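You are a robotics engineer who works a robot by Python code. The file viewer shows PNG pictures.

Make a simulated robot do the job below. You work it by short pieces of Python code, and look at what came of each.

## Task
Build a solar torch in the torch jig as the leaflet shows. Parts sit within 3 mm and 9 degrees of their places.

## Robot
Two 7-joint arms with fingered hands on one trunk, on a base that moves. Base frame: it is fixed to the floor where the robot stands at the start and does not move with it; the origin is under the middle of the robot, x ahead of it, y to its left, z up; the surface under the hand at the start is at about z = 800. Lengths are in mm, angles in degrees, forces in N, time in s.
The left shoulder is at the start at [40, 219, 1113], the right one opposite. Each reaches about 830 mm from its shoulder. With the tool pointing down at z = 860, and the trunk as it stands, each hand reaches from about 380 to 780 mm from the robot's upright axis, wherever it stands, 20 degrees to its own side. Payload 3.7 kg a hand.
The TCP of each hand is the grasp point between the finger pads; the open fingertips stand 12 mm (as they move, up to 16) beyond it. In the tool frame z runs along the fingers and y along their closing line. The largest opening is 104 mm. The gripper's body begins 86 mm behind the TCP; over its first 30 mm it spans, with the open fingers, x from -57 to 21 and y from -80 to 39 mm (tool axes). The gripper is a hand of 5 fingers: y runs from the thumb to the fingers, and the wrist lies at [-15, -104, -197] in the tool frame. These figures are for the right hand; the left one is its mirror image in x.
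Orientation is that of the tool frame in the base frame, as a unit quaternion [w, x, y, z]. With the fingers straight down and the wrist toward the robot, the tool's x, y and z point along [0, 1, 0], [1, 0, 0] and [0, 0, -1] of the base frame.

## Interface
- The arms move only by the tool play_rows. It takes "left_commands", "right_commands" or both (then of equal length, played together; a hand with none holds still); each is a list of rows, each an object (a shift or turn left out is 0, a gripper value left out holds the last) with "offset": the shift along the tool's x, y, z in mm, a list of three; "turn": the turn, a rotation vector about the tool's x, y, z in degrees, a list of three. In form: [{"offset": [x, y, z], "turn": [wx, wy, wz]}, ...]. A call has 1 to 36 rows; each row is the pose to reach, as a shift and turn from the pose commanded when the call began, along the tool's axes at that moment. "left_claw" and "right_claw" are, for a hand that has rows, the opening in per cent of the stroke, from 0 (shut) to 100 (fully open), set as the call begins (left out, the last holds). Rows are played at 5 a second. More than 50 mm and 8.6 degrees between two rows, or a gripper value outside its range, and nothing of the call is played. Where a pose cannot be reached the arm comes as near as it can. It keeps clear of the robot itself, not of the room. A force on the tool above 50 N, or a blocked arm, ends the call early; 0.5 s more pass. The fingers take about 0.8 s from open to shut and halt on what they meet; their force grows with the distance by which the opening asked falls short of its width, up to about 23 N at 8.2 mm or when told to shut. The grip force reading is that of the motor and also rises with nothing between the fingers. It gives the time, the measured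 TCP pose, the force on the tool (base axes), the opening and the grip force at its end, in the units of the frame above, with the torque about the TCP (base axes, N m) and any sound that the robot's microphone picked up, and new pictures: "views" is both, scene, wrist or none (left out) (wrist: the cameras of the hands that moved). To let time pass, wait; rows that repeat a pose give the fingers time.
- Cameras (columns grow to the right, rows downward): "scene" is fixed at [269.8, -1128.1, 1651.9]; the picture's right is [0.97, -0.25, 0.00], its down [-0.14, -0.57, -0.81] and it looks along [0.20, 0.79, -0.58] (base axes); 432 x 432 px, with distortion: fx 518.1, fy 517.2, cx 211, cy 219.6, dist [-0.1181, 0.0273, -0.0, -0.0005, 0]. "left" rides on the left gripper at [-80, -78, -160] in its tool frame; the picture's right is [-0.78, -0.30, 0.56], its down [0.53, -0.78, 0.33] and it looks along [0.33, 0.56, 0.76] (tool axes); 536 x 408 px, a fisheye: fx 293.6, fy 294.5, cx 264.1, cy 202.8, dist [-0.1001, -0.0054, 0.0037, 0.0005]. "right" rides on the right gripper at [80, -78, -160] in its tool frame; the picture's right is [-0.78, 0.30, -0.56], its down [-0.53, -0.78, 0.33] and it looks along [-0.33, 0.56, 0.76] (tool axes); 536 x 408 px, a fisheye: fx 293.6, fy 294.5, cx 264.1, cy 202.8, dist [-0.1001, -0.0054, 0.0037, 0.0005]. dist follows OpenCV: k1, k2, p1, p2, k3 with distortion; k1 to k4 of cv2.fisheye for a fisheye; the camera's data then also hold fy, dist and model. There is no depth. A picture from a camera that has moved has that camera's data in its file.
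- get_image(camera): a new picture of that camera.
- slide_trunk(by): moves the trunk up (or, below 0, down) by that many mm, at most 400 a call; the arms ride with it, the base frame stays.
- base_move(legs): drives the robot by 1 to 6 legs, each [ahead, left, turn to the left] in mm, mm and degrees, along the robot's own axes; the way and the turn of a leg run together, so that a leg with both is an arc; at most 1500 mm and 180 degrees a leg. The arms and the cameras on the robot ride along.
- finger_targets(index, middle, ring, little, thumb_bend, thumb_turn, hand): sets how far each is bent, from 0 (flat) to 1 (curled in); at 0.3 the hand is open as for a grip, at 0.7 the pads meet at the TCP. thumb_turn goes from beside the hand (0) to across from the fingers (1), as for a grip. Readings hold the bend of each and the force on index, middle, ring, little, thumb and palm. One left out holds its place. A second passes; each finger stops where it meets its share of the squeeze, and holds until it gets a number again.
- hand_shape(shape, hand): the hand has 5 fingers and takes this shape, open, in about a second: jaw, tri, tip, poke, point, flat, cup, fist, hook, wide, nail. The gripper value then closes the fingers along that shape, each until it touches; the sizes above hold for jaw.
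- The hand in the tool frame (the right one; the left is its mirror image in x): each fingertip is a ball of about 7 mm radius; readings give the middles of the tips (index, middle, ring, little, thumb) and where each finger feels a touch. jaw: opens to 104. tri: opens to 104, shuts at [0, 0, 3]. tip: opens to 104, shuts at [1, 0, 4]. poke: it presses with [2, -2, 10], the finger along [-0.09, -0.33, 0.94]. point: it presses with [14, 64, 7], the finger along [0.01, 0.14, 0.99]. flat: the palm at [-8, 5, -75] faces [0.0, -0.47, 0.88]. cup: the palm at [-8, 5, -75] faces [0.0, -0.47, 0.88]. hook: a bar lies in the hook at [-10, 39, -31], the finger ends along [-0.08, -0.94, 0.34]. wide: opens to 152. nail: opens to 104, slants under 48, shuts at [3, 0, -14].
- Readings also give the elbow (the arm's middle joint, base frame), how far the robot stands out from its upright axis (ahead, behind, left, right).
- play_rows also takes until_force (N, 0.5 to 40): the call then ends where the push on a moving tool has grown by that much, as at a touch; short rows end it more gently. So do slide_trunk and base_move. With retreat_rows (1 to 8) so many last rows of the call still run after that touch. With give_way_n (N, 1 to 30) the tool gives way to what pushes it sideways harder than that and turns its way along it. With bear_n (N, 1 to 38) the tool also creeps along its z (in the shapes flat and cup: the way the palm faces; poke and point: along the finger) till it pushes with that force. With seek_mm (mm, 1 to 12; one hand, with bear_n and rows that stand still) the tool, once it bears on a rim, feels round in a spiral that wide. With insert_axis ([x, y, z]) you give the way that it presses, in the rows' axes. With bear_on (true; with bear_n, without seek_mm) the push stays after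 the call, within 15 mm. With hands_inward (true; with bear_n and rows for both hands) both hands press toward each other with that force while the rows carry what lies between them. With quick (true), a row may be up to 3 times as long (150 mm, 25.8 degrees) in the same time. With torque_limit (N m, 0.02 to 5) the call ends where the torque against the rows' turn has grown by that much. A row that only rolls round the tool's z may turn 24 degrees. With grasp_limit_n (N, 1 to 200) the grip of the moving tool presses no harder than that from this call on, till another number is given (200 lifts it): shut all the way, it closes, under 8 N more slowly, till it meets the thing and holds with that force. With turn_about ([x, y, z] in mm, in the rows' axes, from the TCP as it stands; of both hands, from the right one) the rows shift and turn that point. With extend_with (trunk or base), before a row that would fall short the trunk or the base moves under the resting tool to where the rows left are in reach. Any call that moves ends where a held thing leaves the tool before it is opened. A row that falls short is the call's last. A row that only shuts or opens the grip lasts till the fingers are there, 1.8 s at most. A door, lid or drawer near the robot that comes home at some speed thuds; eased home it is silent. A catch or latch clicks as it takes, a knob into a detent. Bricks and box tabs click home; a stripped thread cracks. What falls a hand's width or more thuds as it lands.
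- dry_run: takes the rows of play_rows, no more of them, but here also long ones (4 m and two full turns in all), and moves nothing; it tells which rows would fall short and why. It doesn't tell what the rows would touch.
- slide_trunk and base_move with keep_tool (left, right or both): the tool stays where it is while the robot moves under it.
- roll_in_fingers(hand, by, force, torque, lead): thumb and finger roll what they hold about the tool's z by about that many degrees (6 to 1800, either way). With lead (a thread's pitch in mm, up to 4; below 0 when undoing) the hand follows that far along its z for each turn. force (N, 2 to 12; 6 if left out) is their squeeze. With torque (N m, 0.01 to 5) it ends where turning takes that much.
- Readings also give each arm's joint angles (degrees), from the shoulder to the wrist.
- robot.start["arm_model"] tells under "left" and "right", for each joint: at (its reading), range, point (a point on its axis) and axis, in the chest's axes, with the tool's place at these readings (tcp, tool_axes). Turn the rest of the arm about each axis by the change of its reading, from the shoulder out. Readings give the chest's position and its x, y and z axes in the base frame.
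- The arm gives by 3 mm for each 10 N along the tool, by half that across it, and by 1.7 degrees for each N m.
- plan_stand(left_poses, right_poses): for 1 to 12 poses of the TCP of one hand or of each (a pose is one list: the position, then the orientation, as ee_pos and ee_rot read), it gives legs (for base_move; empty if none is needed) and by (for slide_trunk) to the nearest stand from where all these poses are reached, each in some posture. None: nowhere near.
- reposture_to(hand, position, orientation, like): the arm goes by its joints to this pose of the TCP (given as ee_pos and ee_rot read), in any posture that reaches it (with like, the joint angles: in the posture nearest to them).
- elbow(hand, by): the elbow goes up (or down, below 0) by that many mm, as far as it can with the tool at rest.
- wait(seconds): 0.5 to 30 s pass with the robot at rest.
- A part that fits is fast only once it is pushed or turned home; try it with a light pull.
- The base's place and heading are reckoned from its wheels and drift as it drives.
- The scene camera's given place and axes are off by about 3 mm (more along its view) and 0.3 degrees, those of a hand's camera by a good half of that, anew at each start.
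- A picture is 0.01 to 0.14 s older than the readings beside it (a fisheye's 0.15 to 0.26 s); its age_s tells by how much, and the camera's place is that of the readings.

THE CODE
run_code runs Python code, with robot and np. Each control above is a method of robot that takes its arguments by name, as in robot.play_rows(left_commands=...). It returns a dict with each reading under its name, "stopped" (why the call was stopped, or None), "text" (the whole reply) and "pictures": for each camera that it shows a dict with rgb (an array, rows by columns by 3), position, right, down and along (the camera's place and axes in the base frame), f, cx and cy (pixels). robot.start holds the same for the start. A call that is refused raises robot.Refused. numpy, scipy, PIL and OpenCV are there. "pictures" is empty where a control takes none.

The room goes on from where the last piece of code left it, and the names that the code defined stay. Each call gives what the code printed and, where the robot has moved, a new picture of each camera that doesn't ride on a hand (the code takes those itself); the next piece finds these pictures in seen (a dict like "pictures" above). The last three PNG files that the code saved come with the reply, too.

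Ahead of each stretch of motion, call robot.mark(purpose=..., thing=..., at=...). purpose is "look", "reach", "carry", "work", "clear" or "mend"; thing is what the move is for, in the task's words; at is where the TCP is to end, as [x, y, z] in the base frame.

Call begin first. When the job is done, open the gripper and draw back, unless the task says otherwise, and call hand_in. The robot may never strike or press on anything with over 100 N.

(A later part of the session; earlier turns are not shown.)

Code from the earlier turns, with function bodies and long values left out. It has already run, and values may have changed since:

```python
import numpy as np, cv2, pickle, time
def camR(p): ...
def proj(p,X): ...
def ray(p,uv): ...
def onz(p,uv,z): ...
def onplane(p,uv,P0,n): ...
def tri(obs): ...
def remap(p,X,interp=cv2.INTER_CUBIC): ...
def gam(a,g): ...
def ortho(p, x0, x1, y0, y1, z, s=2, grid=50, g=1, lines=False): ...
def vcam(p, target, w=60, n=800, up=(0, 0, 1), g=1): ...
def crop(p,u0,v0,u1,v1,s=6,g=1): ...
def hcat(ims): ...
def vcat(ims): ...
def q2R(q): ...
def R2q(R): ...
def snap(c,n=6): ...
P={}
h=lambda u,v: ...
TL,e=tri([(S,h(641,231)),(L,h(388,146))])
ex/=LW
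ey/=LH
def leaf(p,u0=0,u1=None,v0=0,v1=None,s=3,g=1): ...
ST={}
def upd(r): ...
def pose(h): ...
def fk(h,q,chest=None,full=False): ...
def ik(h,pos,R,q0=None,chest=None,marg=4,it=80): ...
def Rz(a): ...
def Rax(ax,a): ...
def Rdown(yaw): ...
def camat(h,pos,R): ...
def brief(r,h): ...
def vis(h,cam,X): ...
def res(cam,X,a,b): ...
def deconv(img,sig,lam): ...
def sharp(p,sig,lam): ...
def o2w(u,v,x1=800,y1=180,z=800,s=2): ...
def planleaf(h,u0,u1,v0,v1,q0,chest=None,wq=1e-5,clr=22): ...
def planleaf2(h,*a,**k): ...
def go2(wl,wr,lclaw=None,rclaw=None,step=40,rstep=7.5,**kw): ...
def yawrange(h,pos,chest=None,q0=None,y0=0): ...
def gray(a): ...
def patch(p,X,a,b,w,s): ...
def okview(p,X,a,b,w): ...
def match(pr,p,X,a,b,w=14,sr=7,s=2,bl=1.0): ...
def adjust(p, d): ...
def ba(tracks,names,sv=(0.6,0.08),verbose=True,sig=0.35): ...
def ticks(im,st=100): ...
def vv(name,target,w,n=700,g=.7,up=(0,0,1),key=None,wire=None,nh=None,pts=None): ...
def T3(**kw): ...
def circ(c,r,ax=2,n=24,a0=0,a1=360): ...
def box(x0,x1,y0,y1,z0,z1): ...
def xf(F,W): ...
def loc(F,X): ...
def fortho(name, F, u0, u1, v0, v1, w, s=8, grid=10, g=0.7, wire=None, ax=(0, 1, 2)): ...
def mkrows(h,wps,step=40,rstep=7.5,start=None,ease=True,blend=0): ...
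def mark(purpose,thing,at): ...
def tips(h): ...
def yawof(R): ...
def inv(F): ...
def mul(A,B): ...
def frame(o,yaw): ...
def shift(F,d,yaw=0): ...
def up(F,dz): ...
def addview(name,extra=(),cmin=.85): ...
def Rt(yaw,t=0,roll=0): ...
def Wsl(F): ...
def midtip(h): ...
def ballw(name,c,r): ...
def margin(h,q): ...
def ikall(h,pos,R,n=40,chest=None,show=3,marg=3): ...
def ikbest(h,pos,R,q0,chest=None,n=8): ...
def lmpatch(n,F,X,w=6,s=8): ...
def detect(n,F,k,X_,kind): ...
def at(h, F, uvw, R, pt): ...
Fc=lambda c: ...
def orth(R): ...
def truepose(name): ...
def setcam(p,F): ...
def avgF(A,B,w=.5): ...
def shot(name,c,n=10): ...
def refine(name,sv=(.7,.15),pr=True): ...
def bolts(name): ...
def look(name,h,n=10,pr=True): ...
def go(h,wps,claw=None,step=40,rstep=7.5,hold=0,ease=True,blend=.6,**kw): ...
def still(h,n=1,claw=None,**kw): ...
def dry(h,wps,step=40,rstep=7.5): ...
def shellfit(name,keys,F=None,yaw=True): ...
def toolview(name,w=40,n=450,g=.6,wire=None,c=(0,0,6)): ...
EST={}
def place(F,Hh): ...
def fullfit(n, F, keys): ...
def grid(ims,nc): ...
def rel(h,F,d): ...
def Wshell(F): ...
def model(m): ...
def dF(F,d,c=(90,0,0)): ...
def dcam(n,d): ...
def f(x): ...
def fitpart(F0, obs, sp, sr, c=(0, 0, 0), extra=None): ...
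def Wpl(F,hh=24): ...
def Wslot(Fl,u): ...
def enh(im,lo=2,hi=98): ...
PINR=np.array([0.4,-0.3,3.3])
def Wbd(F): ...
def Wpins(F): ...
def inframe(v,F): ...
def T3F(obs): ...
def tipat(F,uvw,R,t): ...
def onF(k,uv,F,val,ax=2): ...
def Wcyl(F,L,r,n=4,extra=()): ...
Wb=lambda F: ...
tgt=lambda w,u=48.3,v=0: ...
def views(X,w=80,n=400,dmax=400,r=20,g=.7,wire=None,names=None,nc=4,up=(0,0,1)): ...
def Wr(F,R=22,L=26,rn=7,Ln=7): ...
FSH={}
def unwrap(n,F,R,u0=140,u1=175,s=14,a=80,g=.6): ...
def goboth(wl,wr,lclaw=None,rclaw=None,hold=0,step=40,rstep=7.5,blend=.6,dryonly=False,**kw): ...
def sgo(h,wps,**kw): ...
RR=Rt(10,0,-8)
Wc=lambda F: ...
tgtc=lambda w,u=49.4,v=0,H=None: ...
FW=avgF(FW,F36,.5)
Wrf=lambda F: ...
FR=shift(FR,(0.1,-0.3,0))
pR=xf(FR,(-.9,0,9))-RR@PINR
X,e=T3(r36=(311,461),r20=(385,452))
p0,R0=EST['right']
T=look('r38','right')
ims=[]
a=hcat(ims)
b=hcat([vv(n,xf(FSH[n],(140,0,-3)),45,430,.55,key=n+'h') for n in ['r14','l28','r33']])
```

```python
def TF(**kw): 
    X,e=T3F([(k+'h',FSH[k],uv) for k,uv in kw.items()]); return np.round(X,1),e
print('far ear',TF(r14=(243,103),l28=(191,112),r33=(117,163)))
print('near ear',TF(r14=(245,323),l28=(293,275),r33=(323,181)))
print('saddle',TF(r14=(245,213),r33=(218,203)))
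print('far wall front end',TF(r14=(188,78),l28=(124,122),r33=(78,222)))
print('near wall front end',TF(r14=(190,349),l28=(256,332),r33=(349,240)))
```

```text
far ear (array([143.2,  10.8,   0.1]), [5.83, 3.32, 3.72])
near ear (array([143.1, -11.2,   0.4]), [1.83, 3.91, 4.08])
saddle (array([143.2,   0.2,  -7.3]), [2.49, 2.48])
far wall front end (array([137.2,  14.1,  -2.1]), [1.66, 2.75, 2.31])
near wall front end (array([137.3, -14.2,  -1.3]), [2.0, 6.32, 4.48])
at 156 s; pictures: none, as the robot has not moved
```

```python
FR2=shift(shift(FR,(-21.2,0,-.2),7),(21,0,0))
RR2=Rt(15,0,-8)
pR=xf(FR2,(-21.8,0,4.6))-RR2@PINR
sgo('right',[(pR+[0,0,7],RR2,8),(pR,RR2,6)],claw=30,until_force=4,hold=1)
T=look('r39','right')
print(loc(FR2,xf(T,np.array(ST['right_fingertips'])[[0,4]])))
tp=xf(T,np.array(ST['right_fingertips'])[[0,4]])
vv('r39',xf(FR2,(-15,0,2)),70,900,.7,wire=Wrf(FR2)+[ballw('r39',c,7) for c in tp]+[tp]).save('a.png')
```

```text
4 rows: every row is in reach
right fingertips at the last pose, as now bent (base frame): [[642.0, -259.0, 834.0], [607.0, -270.0, 886.0], [607.0, -284.0, 897.0], [609.0, -295.0, 904.0], [577.0, -276.0, 835.0]]
[157.3] stop=None pos=[610.5, -265.7, 837.1] F=[0.5, -0.8, 0.4] T=[0.01, 0.01, -0.01] gap=30.0 gf=0.1 ff=[0.0, 0.0, 0.0, 0.0, 0.0, 0.0]
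    right joints allow a turn about the tool's z of: [130.0, -10.0]
r39 79 before 1.23 after 0.18 [-0.93 -1.22 -0.42 -0.05  0.03 -0.01]
  true [ 609.47 -268.16  838.43] bias [-1.03 -2.46  1.33] yaw 15.0 bolts 1
[[-19.94  22.5    4.12]
 [-21.32 -24.39   4.88]]
at 157 s; pictures: scene, a.png
```

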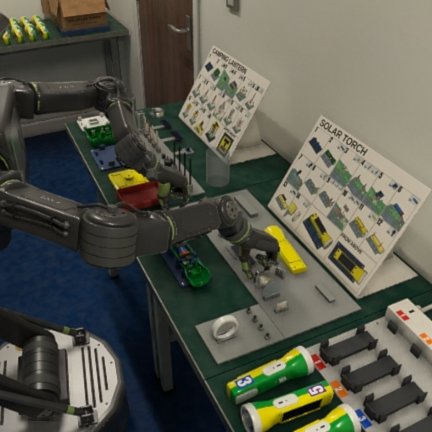

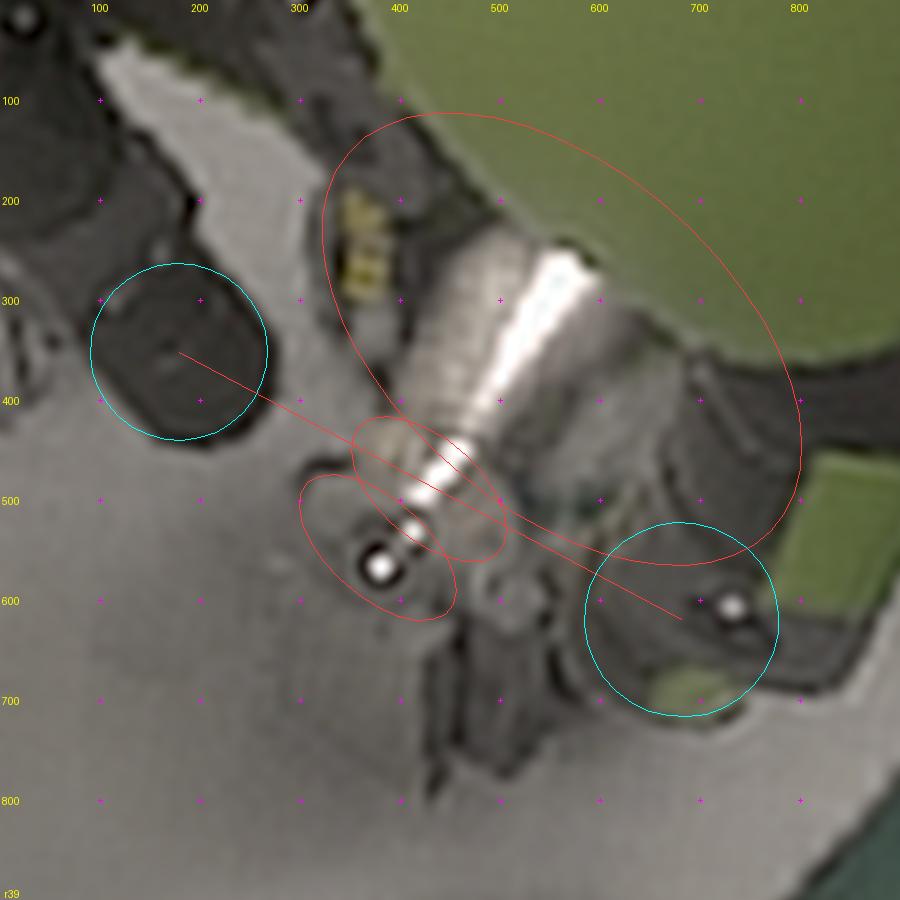

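```python
go('right',[rel('right',FR2,(-1.3,.7,0))],claw=0,grasp_limit_n=6,hold=2)
T=look('r40','right')
print(ST['right_fingertips'][0],ST['right_fingertips'][4],ST['right_touch'])
tp=xf(T,np.array(ST['right_fingertips'])[[0,4]]); print(loc(FR2,tp))
vv('r40',xf(FR2,(-15,0,2)),70,900,.7,wire=Wrf(FR2)+[ballw('r40',c,7) for c in tp]+[tp]).save('a.png')
```

```text
[158.4] stop=None pos=[611.3, -265.2, 838.5] F=[-0.4, -0.2, -0.5] T=[-0.02, 0.03, -0.01] gap=8.4 gf=3.9 ff=[1.3, 0.0, 0.0, 0.0, 1.0, 0.0]
    right joints allow a turn about the tool's z of: [130.0, -10.0]
r40 80 before 0.64 after 0.18 [-0.52 -0.76 -0.24 -0.02  0.03 -0.02]
  true [ 609.96 -266.94  838.54] bias [-1.34 -1.74  0.04] yaw 14.9 bolts 1
[1.5, 11.9, 4.7] [-0.8, -13.9, 3.1] [[0.6, 6.9, 7.5], None, None, None, [-0.1, -6.6, 5.5]]
[[-22.77  12.69   2.91]
 [-21.65 -13.17   4.75]]
at 158 s; pictures: scene, a.png
```

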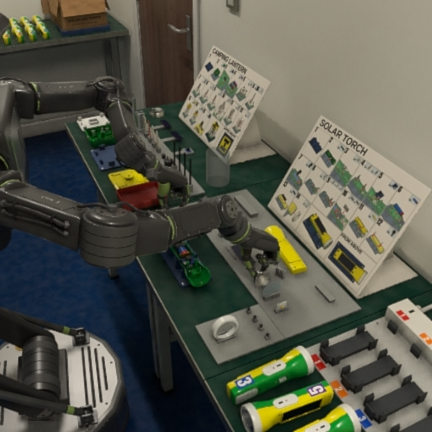

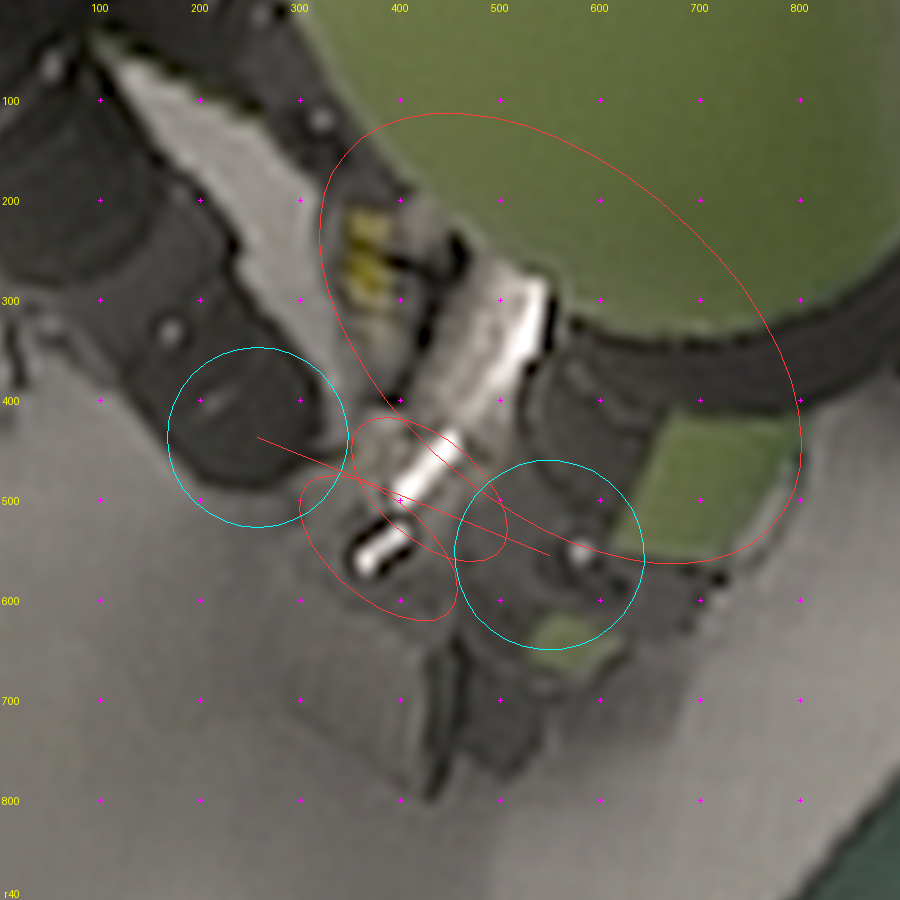

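```python
r=still('right',1,claw=0,grasp_limit_n=6)
T=look('r41','right')
if r['right_finger_gap']>6 and r['right_finger forces'][0]>3:
    Hr=mul(inv(T),FR2)
    p0,R0=EST['right']
    mark('carry','reflector',xf(FW,(142,0,9)))
    go('right',[(p0+[0,0,5],R0,5),(p0+[0,0,32],R0,14)],hold=1)
    T=look('r42','right'); shot('s8','scene')
    print(ST['right_fingertips'][0],ST['right_fingertips'][4],ST['right_touch'])
    a=hcat([toolview(n,70,600,.7,wire=Wrf(Hr),c=xf(Hr,(-15,0,0))) for n in ['r41','r42']])
    b=hcat([vv('s7',xf(FR2,(-10,0,0)),100,600,.7,wire=Wrf(FR2)),vv('s8',xf(mul(T,Hr),(-10,0,0)),100,600,.7,wire=Wrf(mul(T,Hr)))])
    vcat([a,b]).save('a.png')
```

```text
[159.1] stop=None pos=[611.0, -265.4, 838.5] F=[-0.8, -0.6, 2.3] T=[-0.01, 0.03, 0.0] gap=8.9 gf=6.2 ff=[4.0, 0.1, 0.1, 0.1, 6.4, 0.0]
    right joints allow a turn about the tool's z of: [130.0, -10.0]
   tips [1.2, 11.8, 3.7] [0.5, -12.1, 2.8] touch [[1.5, 6.6, 5.9], None, None, None, [0.0, -5.1, 4.7]] meanF [-1.03, -0.05, 1.26]
r41 80 before 0.69 after 0.18 [-0.44 -1.07 -0.33 -0.03  0.02 -0.02]
  true [ 609.52 -267.2   838.67] bias [-1.48 -1.8   0.17] yaw 14.9 bolts 1
[160.7] stop=None pos=[610.3, -266.4, 869.6] F=[0.5, 0.1, 0.2] T=[0.03, -0.01, -0.03] gap=9.4 gf=6.3 ff=[4.8, 0.1, 0.1, 0.1, 4.8, 0.1]
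    right joints allow a turn about the tool's z of: [130.0, -10.0]
r42 85 before 0.51 after 0.19 [-0.19  0.52 -0.76 -0.02  0.07 -0.02]
  true [ 610.9  -266.39  870.68] bias [0.6  0.01 1.08] yaw 14.9 bolts 1
[1.2, 11.8, 3.7] [0.5, -12.1, 2.8] [[1.1, 6.9, 6.1], None, None, None, [0.9, -5.1, 4.6]]
at 161 s; pictures: scene, a.png
```

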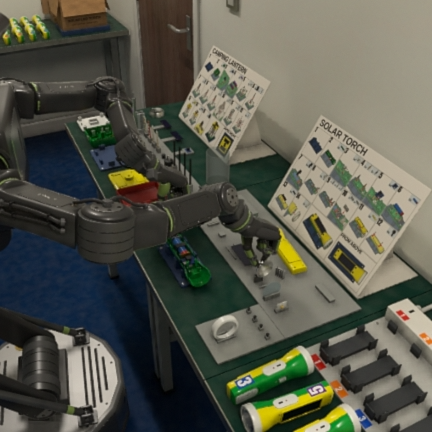

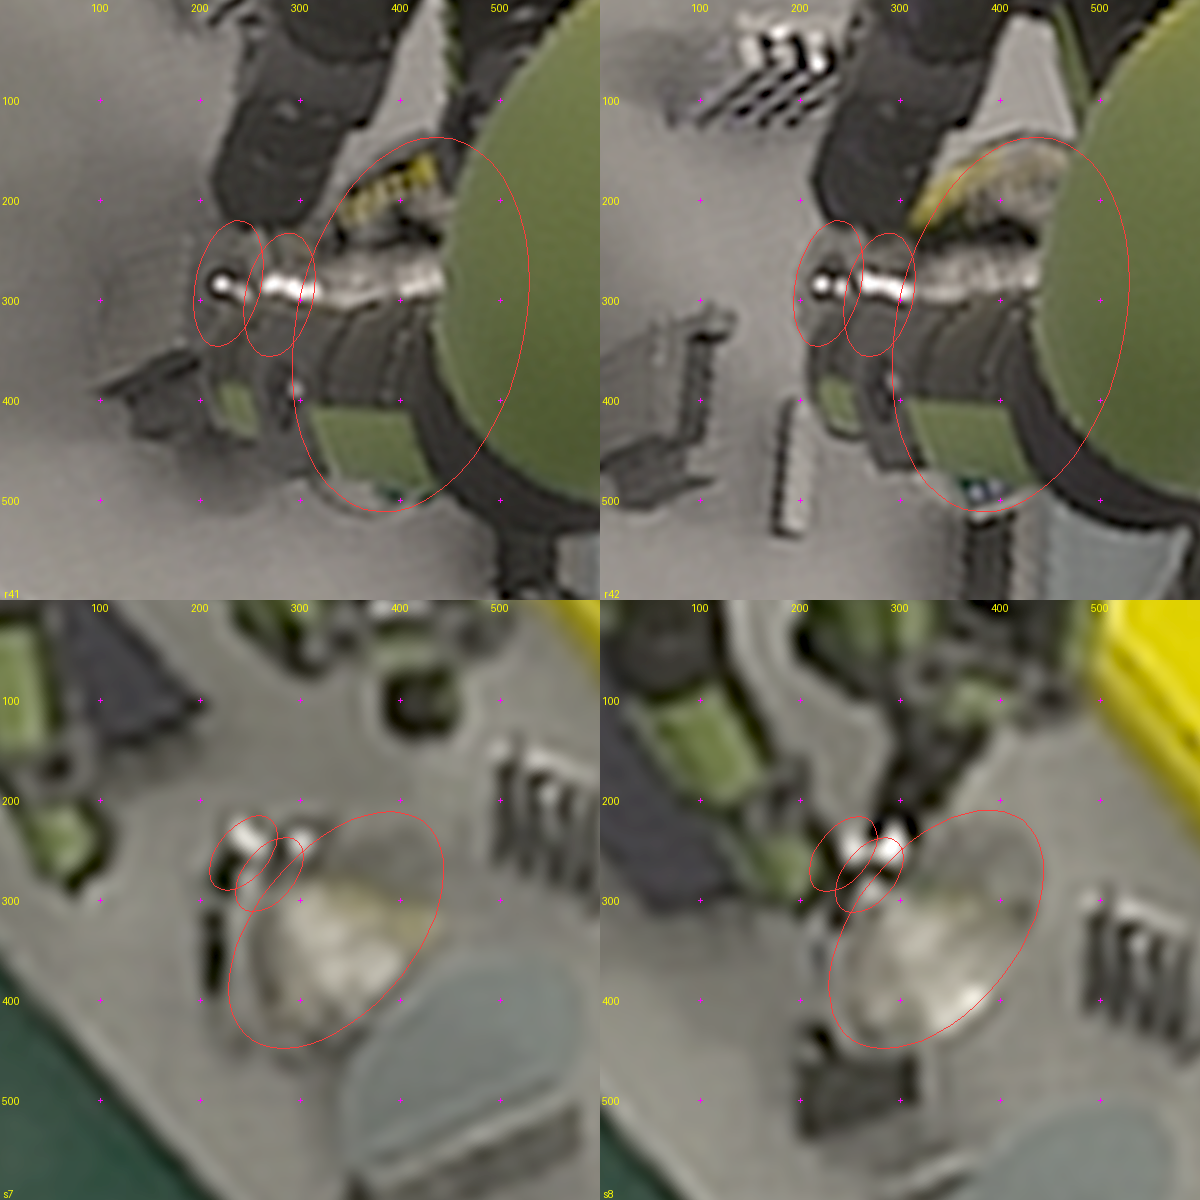

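```python
tgtr=lambda w,u=163.6,v=0:place(shift(FW,(u,v,w)),Hr)
pH,RH=tgtr(25)
p0=EST['right'][0]
sgo('right',[(p0+[-35,6,20],RH),(pH+[25,-3,17],RH),(pH+[0,0,9],RH,25),(pH,RH,15)],hold=1,blend=.5)
T=look('r43','right'); shot('s9','scene')
F43=shellfit('r43','pF pN',FW,yaw=False)
Fh=mul(T,Hr); print(loc(F43,Fh[0]),loc(F43,xf(Fh,(-21,0,0))))
def Whead(F):
    W=[circ((158,0,0),24.2,0,24,180,360),circ((164.3,0,0),23.2,0,24,180,360),circ((169.5,0,0),24.2,0,24,180,360)]+box(141.4,145,9.7,12.3,0,0)+box(141.4,145,-12.3,-9.7,0,0)
    return [(xf(F,w),(255,255,0)) for w in W]
hcat([vv('r43',xf(FW,(140,0,10)),90,800,.6,wire=Wrf(Fh)+Wshell(F43)+Whead(F43)),vv('s9',xf(FW,(150,0,10)),110,600,.7,wire=Wrf(Fh)+Whead(F43))]).save('a.png')
```

```text
7 rows: every row is in reach
right fingertips at the last pose, as now bent (base frame): [[477.0, -229.0, 870.0], [463.0, -231.0, 934.0], [462.0, -247.0, 942.0], [463.0, -258.0, 949.0], [454.0, -233.0, 871.0]]
[162.5] stop=None pos=[465.6, -230.1, 873.3] F=[-1.1, 0.0, 0.5] T=[0.03, -0.03, -0.03] gap=9.4 gf=5.8 ff=[4.6, 0.0, 0.0, 0.0, 4.6, 0.0]
    right joints allow a turn about the tool's z of: [310.0, -30.0]
r43 94 before 0.82 after 0.17 [-0.79 -0.11  0.11 -0.09 -0.04  0.04]
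  true [ 465.66 -232.12  874.32] bias [ 0.06 -2.02  1.02] yaw 8.3 bolts 1
r43 shell at [-0.38 -1.11 -1.72] yaw 0.22 {'pF': [0.0, 0.1], 'pN': [0.0, -0.0]}
[163.65  -0.07  23.93] [142.65  -0.01  23.87]
at 163 s; pictures: scene, a.png
```

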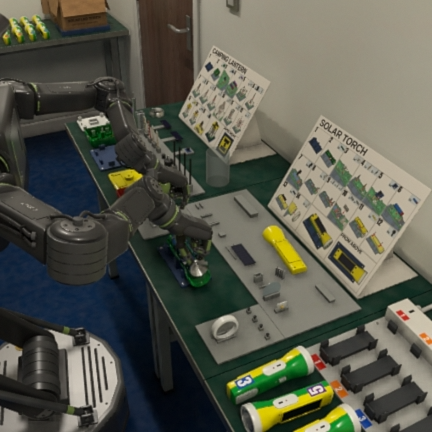

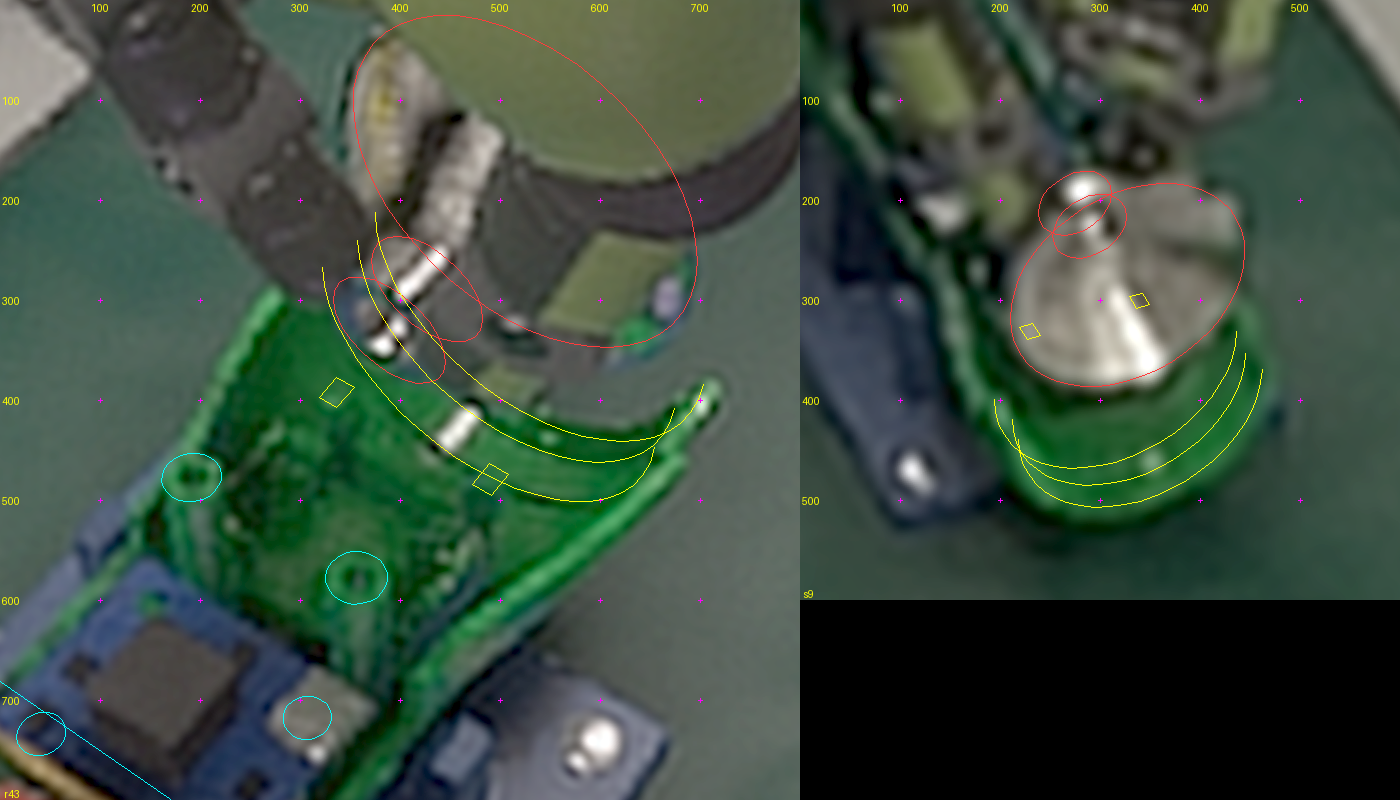

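```python
FW=avgF(FW,F43,.7)
go('right',[(*tgtr(0.5,163.5),4.5)],until_force=2.5,ease=False,blend=0,hold=1)
T=look('r44','right'); shot('s10','scene')
F44=shellfit('r44','pF pN',FW,yaw=False)
Fh=mul(T,Hr); print(loc(F44,Fh[0]),loc(F44,xf(Fh,(-21,0,0))),ST['right_touch'])
hcat([vv('r44',xf(FW,(145,0,0)),80,800,.6,wire=Wrf(Fh)+Wshell(F44)+Whead(F44)),vv('s10',xf(FW,(150,0,0)),100,600,.7,wire=Wrf(Fh)+Whead(F44))]).save('a.png')
```

```text
[164.4] stop=None pos=[466.8, -230.8, 850.9] F=[-0.1, -0.2, 0.1] T=[0.0, 0.0, 0.02] gap=9.7 gf=5.5 ff=[4.1, 0.0, 0.1, 0.1, 3.9, 0.0]
    right joints allow a turn about the tool's z of: [310.0, -40.0]
r44 89 before 1.16 after 0.19 [-0.6  -0.2  -0.04 -0.1   0.1   0.12]
  true [ 466.28 -231.98  851.28] bias [-0.52 -1.18  0.38] yaw 8.2 bolts 1
r44 shell at [-0.88 -1.03 -1.72] yaw 0.22 {'pF': [-0.1, -0.0], 'pN': [0.0, -0.0]}
[164.05   0.47   0.74] [143.05   0.55   0.82] [[1.2, 7.9, 6.5], None, None, None, [1.2, -6.0, 5.7]]
at 164 s; pictures: scene, a.png
```

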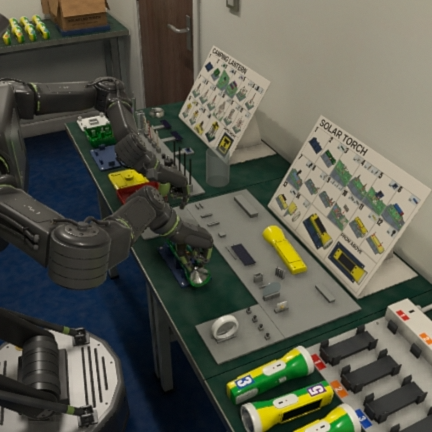

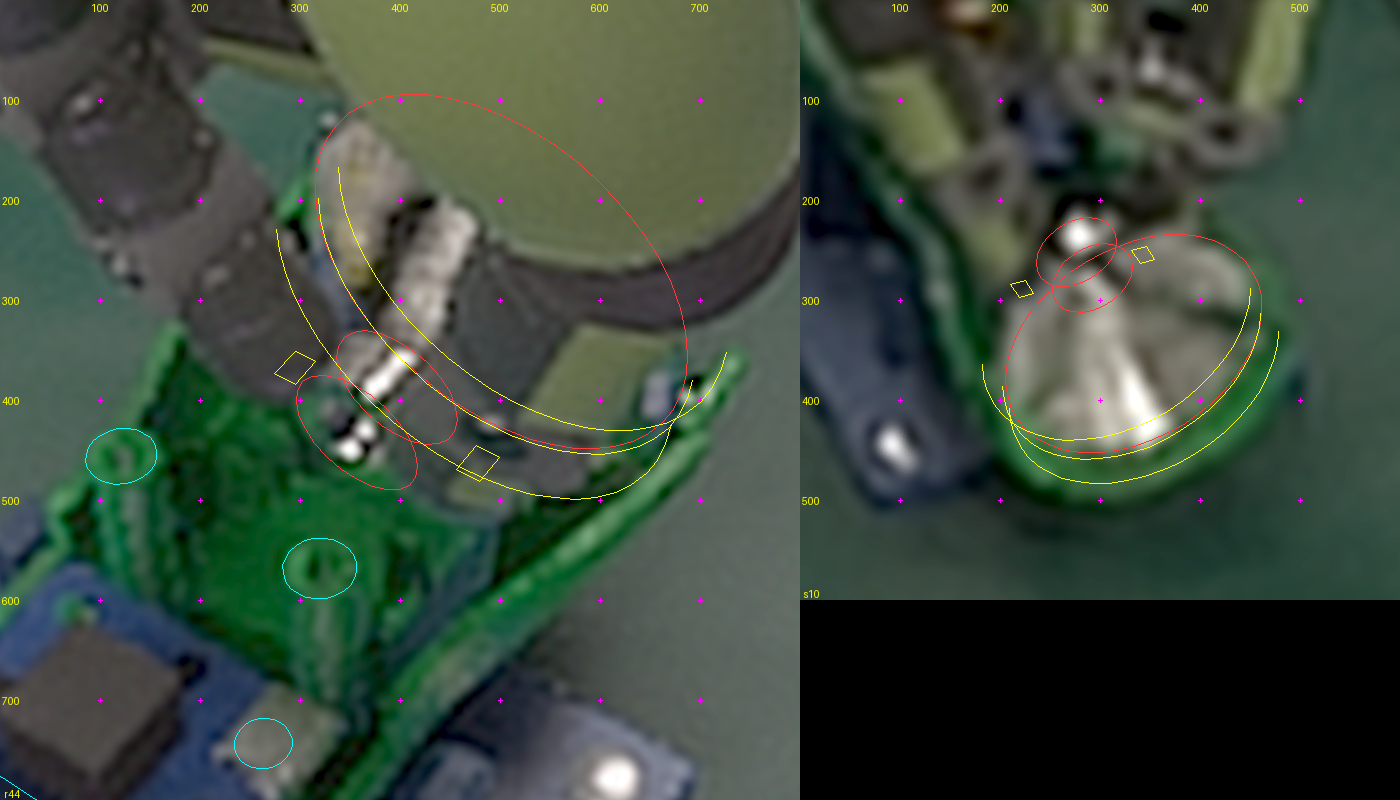

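```python
FW=F44
p0,R0=EST['right']
p1=rel('right',FW,(-.5,-.3,0))[0]
pV=xf(FW,(185,62,52)); RV=Rt(6,0,-4)
mark('clear','reflector',pV)
sgo('right',[(p1+[0,0,.2],R0,.6),(p1+[0,0,.6],R0,.4),(p1+[0,0,6],R0,5),(p1+[0,0,36],R0,15),(p1+[25,-8,45],R0),(pV,RV)],claw=24,hold=1,blend=.3,ease=False)
T=look('r45','right'); shot('s11','scene')
F45=shellfit('r45','pF pN tF tN',FW)
Ft=shift(F45,(163.6,0,0))
vcat([fortho('r45',F45,-10,180,-32,32,0,s=7,grid=10,g=.7),hcat([fortho('r45',F45,115,185,-30,30,0,s=11,grid=5,g=.7,wire=Wrf(Ft)),vv('s11',xf(FW,(150,0,0)),100,560,.7,wire=Wrf(Ft)+Whead(F45))])]).save('a.png')
```

```text
9 rows: every row is in reach
right fingertips at the last pose, as now bent (base frame): [[545.0, -260.0, 890.0], [532.0, -266.0, 953.0], [531.0, -283.0, 961.0], [531.0, -294.0, 967.0], [522.0, -262.0, 891.0]]
[167.3] stop=None pos=[533.2, -262.1, 893.9] F=[0.0, -0.4, 0.8] T=[-0.02, -0.02, 0.0] gap=25.9 gf=0.1 ff=[0.0, 0.1, 0.1, 0.1, 0.2, 0.0]
    right joints allow a turn about the tool's z of: [320.0, -20.0]
r45 84 before 0.67 after 0.26 [-0.79  0.29 -0.04  0.04  0.01 -0.23]
  true [ 534.38 -262.99  894.66] bias [ 1.18 -0.89  0.76] yaw 6.5 bolts 1
r45 shell at [ 0.02 -1.09 -1.72] yaw -0.95 {'pF': [-0.1, -0.0], 'pN': [0.0, -0.1], 'tF': [-0.1, -0.1], 'tN': [2.4, 0.8]}
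at 167 s; pictures: scene, a.png
```

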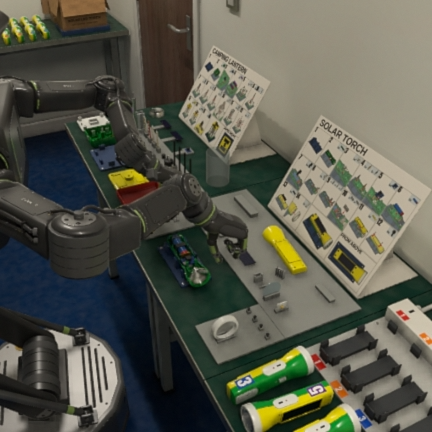

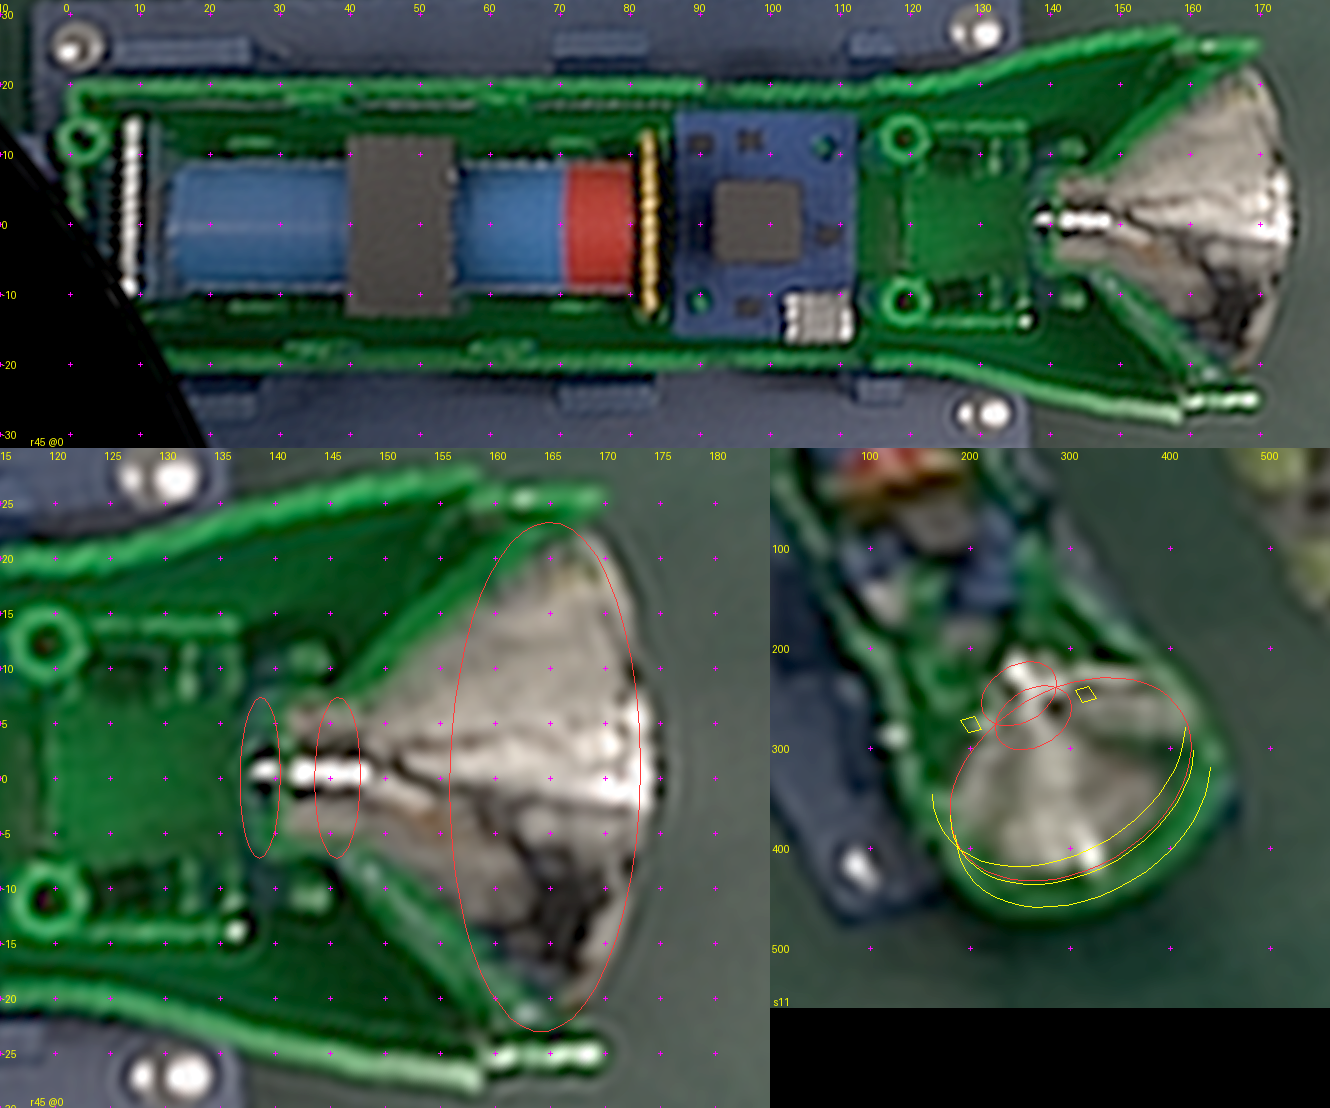

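```python
FW=shellfit('r45','pF pN tF',F45); FSH['r45']=FW
views((668,-263,818),50,400,dmax=300,r=15,g=.7,nc=4).save('a.png')
views((628,-368,820),50,400,dmax=330,r=15,g=.7,nc=4).save('b.png')
```

```text
r45 shell at [-0.09 -1.19 -1.72] yaw -0.82 {'pF': [-0.1, -0.0], 'pN': [0.0, -0.0], 'tF': [0.0, -0.1]}
[('r2', [576.0, -237.0, 1050.0]), ('r7', [524.0, -98.0, 1022.0]), ('r8', [539.0, -124.0, 1021.0]), ('r11', [520.0, -93.0, 1001.0]), ('r19', [583.0, -197.0, 958.0]), ('r20', [583.0, -200.0, 937.0]), ('r29', [612.0, -292.0, 1007.0]), ('r30', [613.0, -271.0, 971.0]), ('l33', [538.0, -143.0, 1012.0]), ('r34', [520.0, -212.0, 1039.0]), ('l34', [538.0, -142.0, 989.0]), ('r36', [519.0, -203.0, 1006.0]), ('r38', [515.0, -177.0, 999.0]), ('r42', [509.0, -188.0, 1018.0])]
[('r8', [539.0, -124.0, 1021.0]), ('r21', [584.0, -200.0, 958.0])]
at 167 s; pictures: a.png, b.png
```

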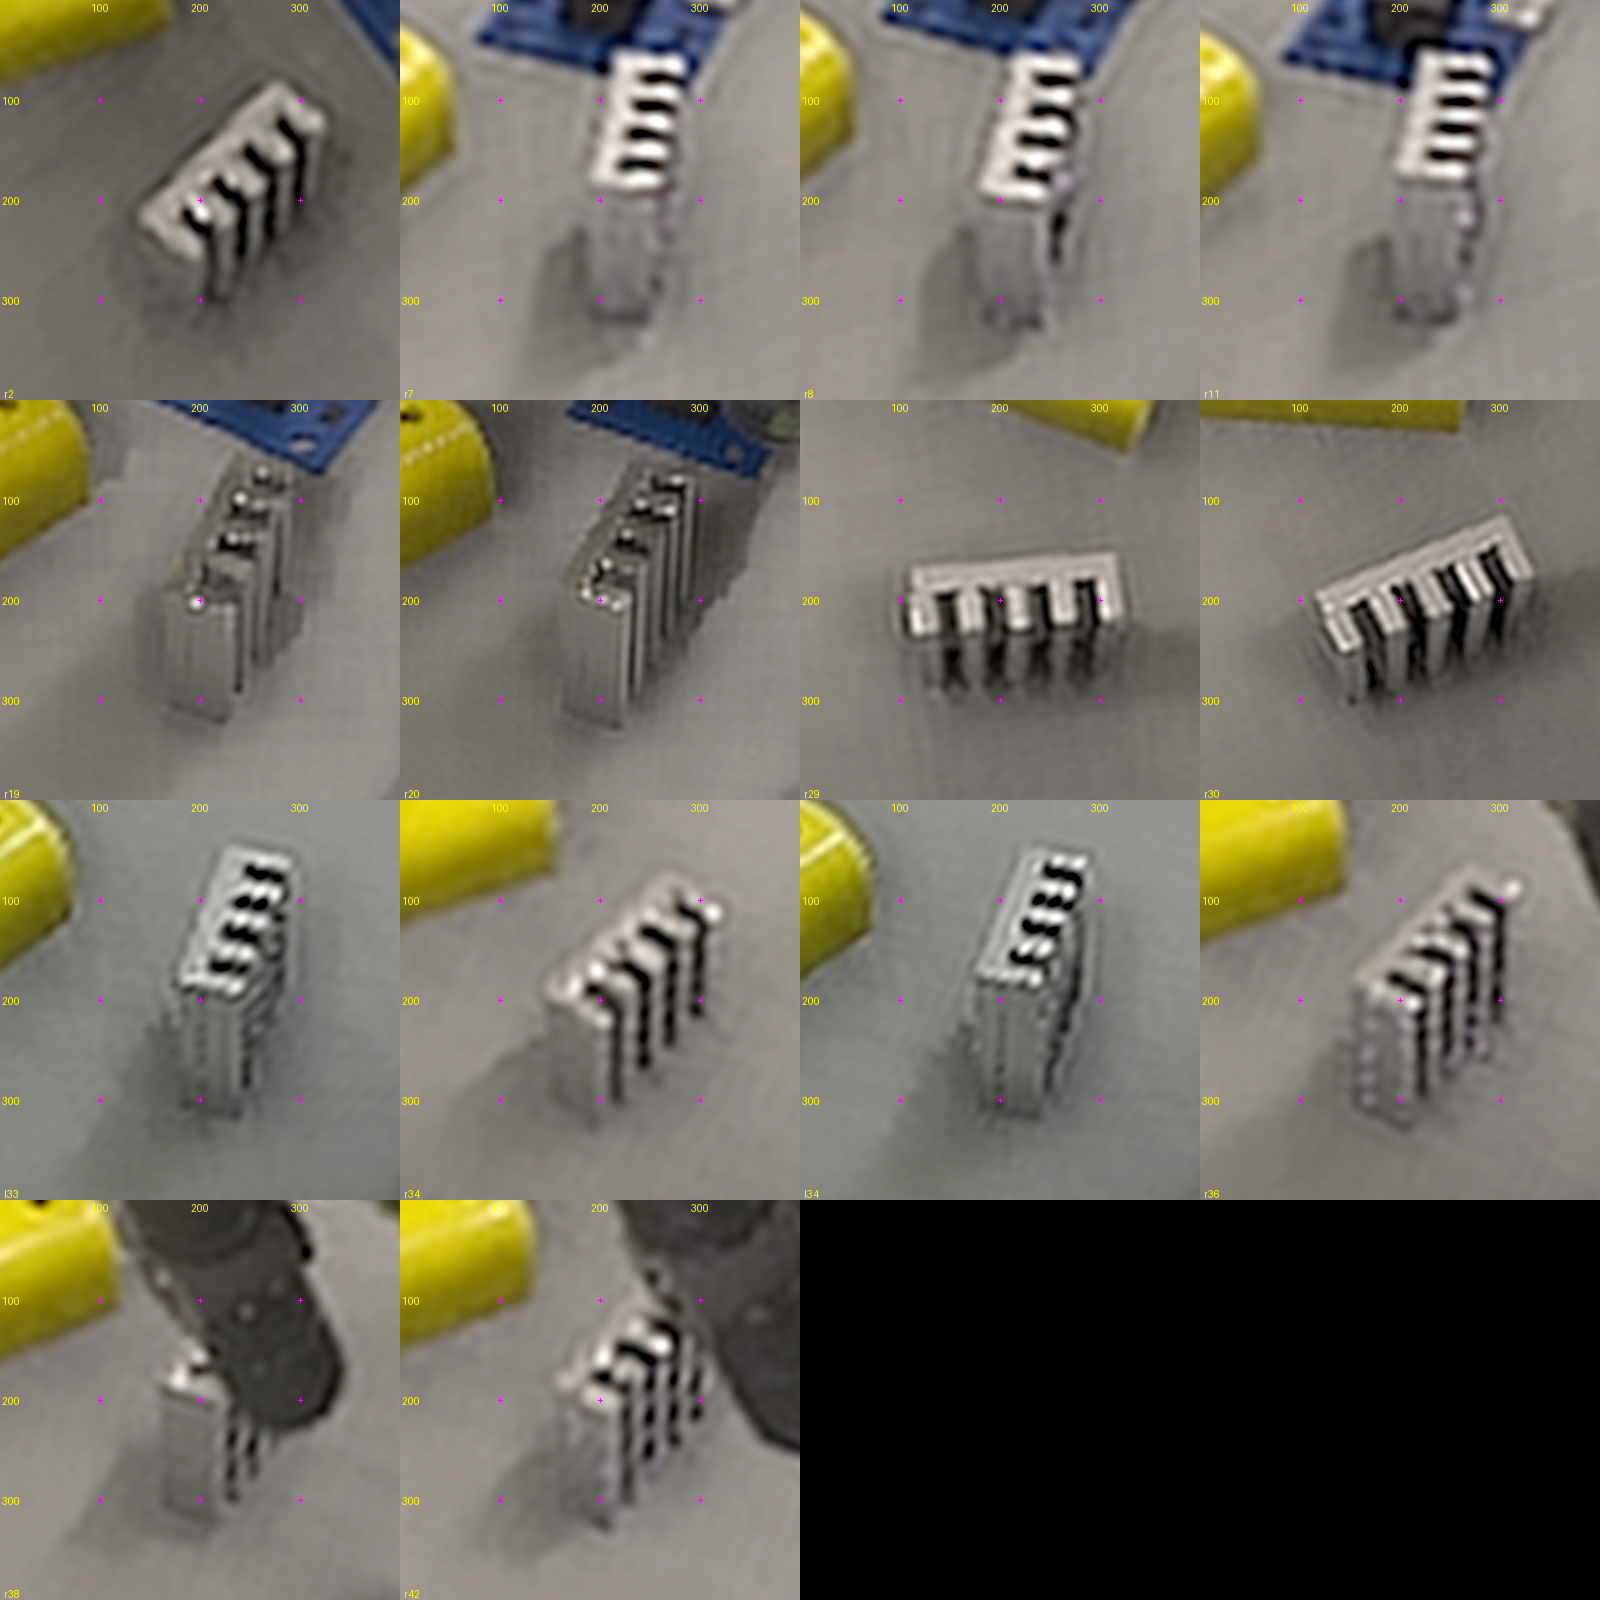

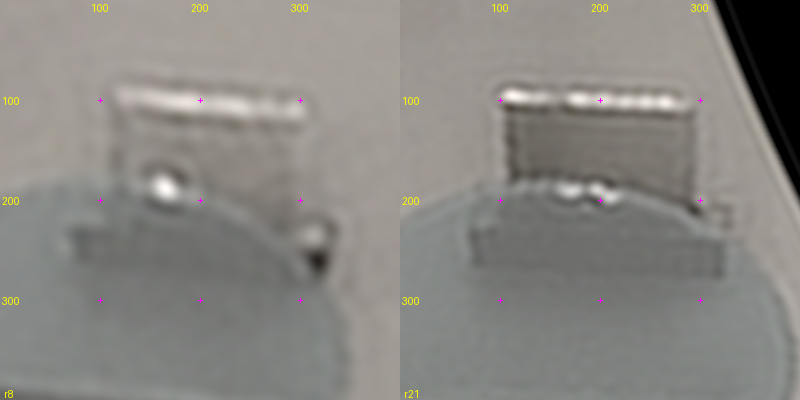

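```python
views((668,-263,818),50,400,names=['r29','r30','l33','r20'])
C=[T3(r29=a,r30=b,l33=c) for a,b,c in [((112,168),(115,195),(180,187)),((315,153),(307,117),(232,46)),((322,217),(332,175),(293,60)),((110,234),(143,252),(242,197))]]
for c in C: print(c)
X=np.array([c[0] for c in C]); cc=X.mean(0); d=(X[1]+X[2]-X[0]-X[3])/2; print(cc,np.linalg.norm(d),np.degrees(np.arctan2(d[1],d[0])),np.linalg.norm((X[0]+X[1]-X[2]-X[3])/2))
Xl=TL+255*ex+185*ey
L=[]
for k in P:
    if k.startswith('s'): continue
    try:
        if okview(P[k],Xl,ex,ey,10): L.append((np.linalg.norm(P[k]['position']-Xl),k))
    except: pass
L.sort(); print(L[:10])
grid([enh(leaf(P[k],236,276,160,200,s=11,g=.8),1,99.5) for _,k in L[:8]],4).save('a.png')
grid([enh(leaf(P[k],143,210,112,132,s=11,g=.8),1,99.5) for _,k in L[:8]],2).save('b.png')
```

```text
[('r29', [612.0, -292.0, 1007.0]), ('r30', [613.0, -271.0, 971.0]), ('l33', [538.0, -143.0, 1012.0]), ('r20', [583.0, -200.0, 937.0])]
(array([ 662.37, -254.23,  831.46]), [3.25, 1.43, 3.09])
(array([ 674.84, -274.61,  832.25]), [2.08, 0.58, 1.42])
(array([ 668.2 , -278.56,  831.94]), [2.66, 2.32, 2.23])
(array([ 655.57, -258.17,  832.15]), [2.4, 2.99, 0.7])
[ 665.24 -266.39  831.95] 23.9402947051697 -58.37362626084955 7.795913684553174
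[(np.float64(232.32965139381912), 'r1'), (np.float64(257.15833436882934), 'r20'), (np.float64(259.7503454610119), 'r21'), (np.float64(261.01017140569417), 'r19'), (np.float64(269.3111010137869), 'r5'), (np.float64(276.2974007083882), 'r3'), (np.float64(278.80017142504914), 'r4'), (np.float64(299.7238581754897), 'r2'), (np.float64(300.56292919638105), 'r2b'), (np.float64(329.6876373007416), 'r37')]
code73:4: RuntimeWarning: invalid value encountered in divide
  a=np.array(im).astype(float); l,h_=np.percentile(a[30:,30:],lo),np.percentile(a[30:,30:],hi); return Image.fromarray(np.clip((a-l)/(h_-l)*255,0,255).astype(np.uint8))
code73:4: RuntimeWarning: invalid value encountered in cast
  a=np.array(im).astype(float); l,h_=np.percentile(a[30:,30:],lo),np.percentile(a[30:,30:],hi); return Image.fromarray(np.clip((a-l)/(h_-l)*255,0,255).astype(np.uint8))
at 167 s; pictures: a.png, b.png
```

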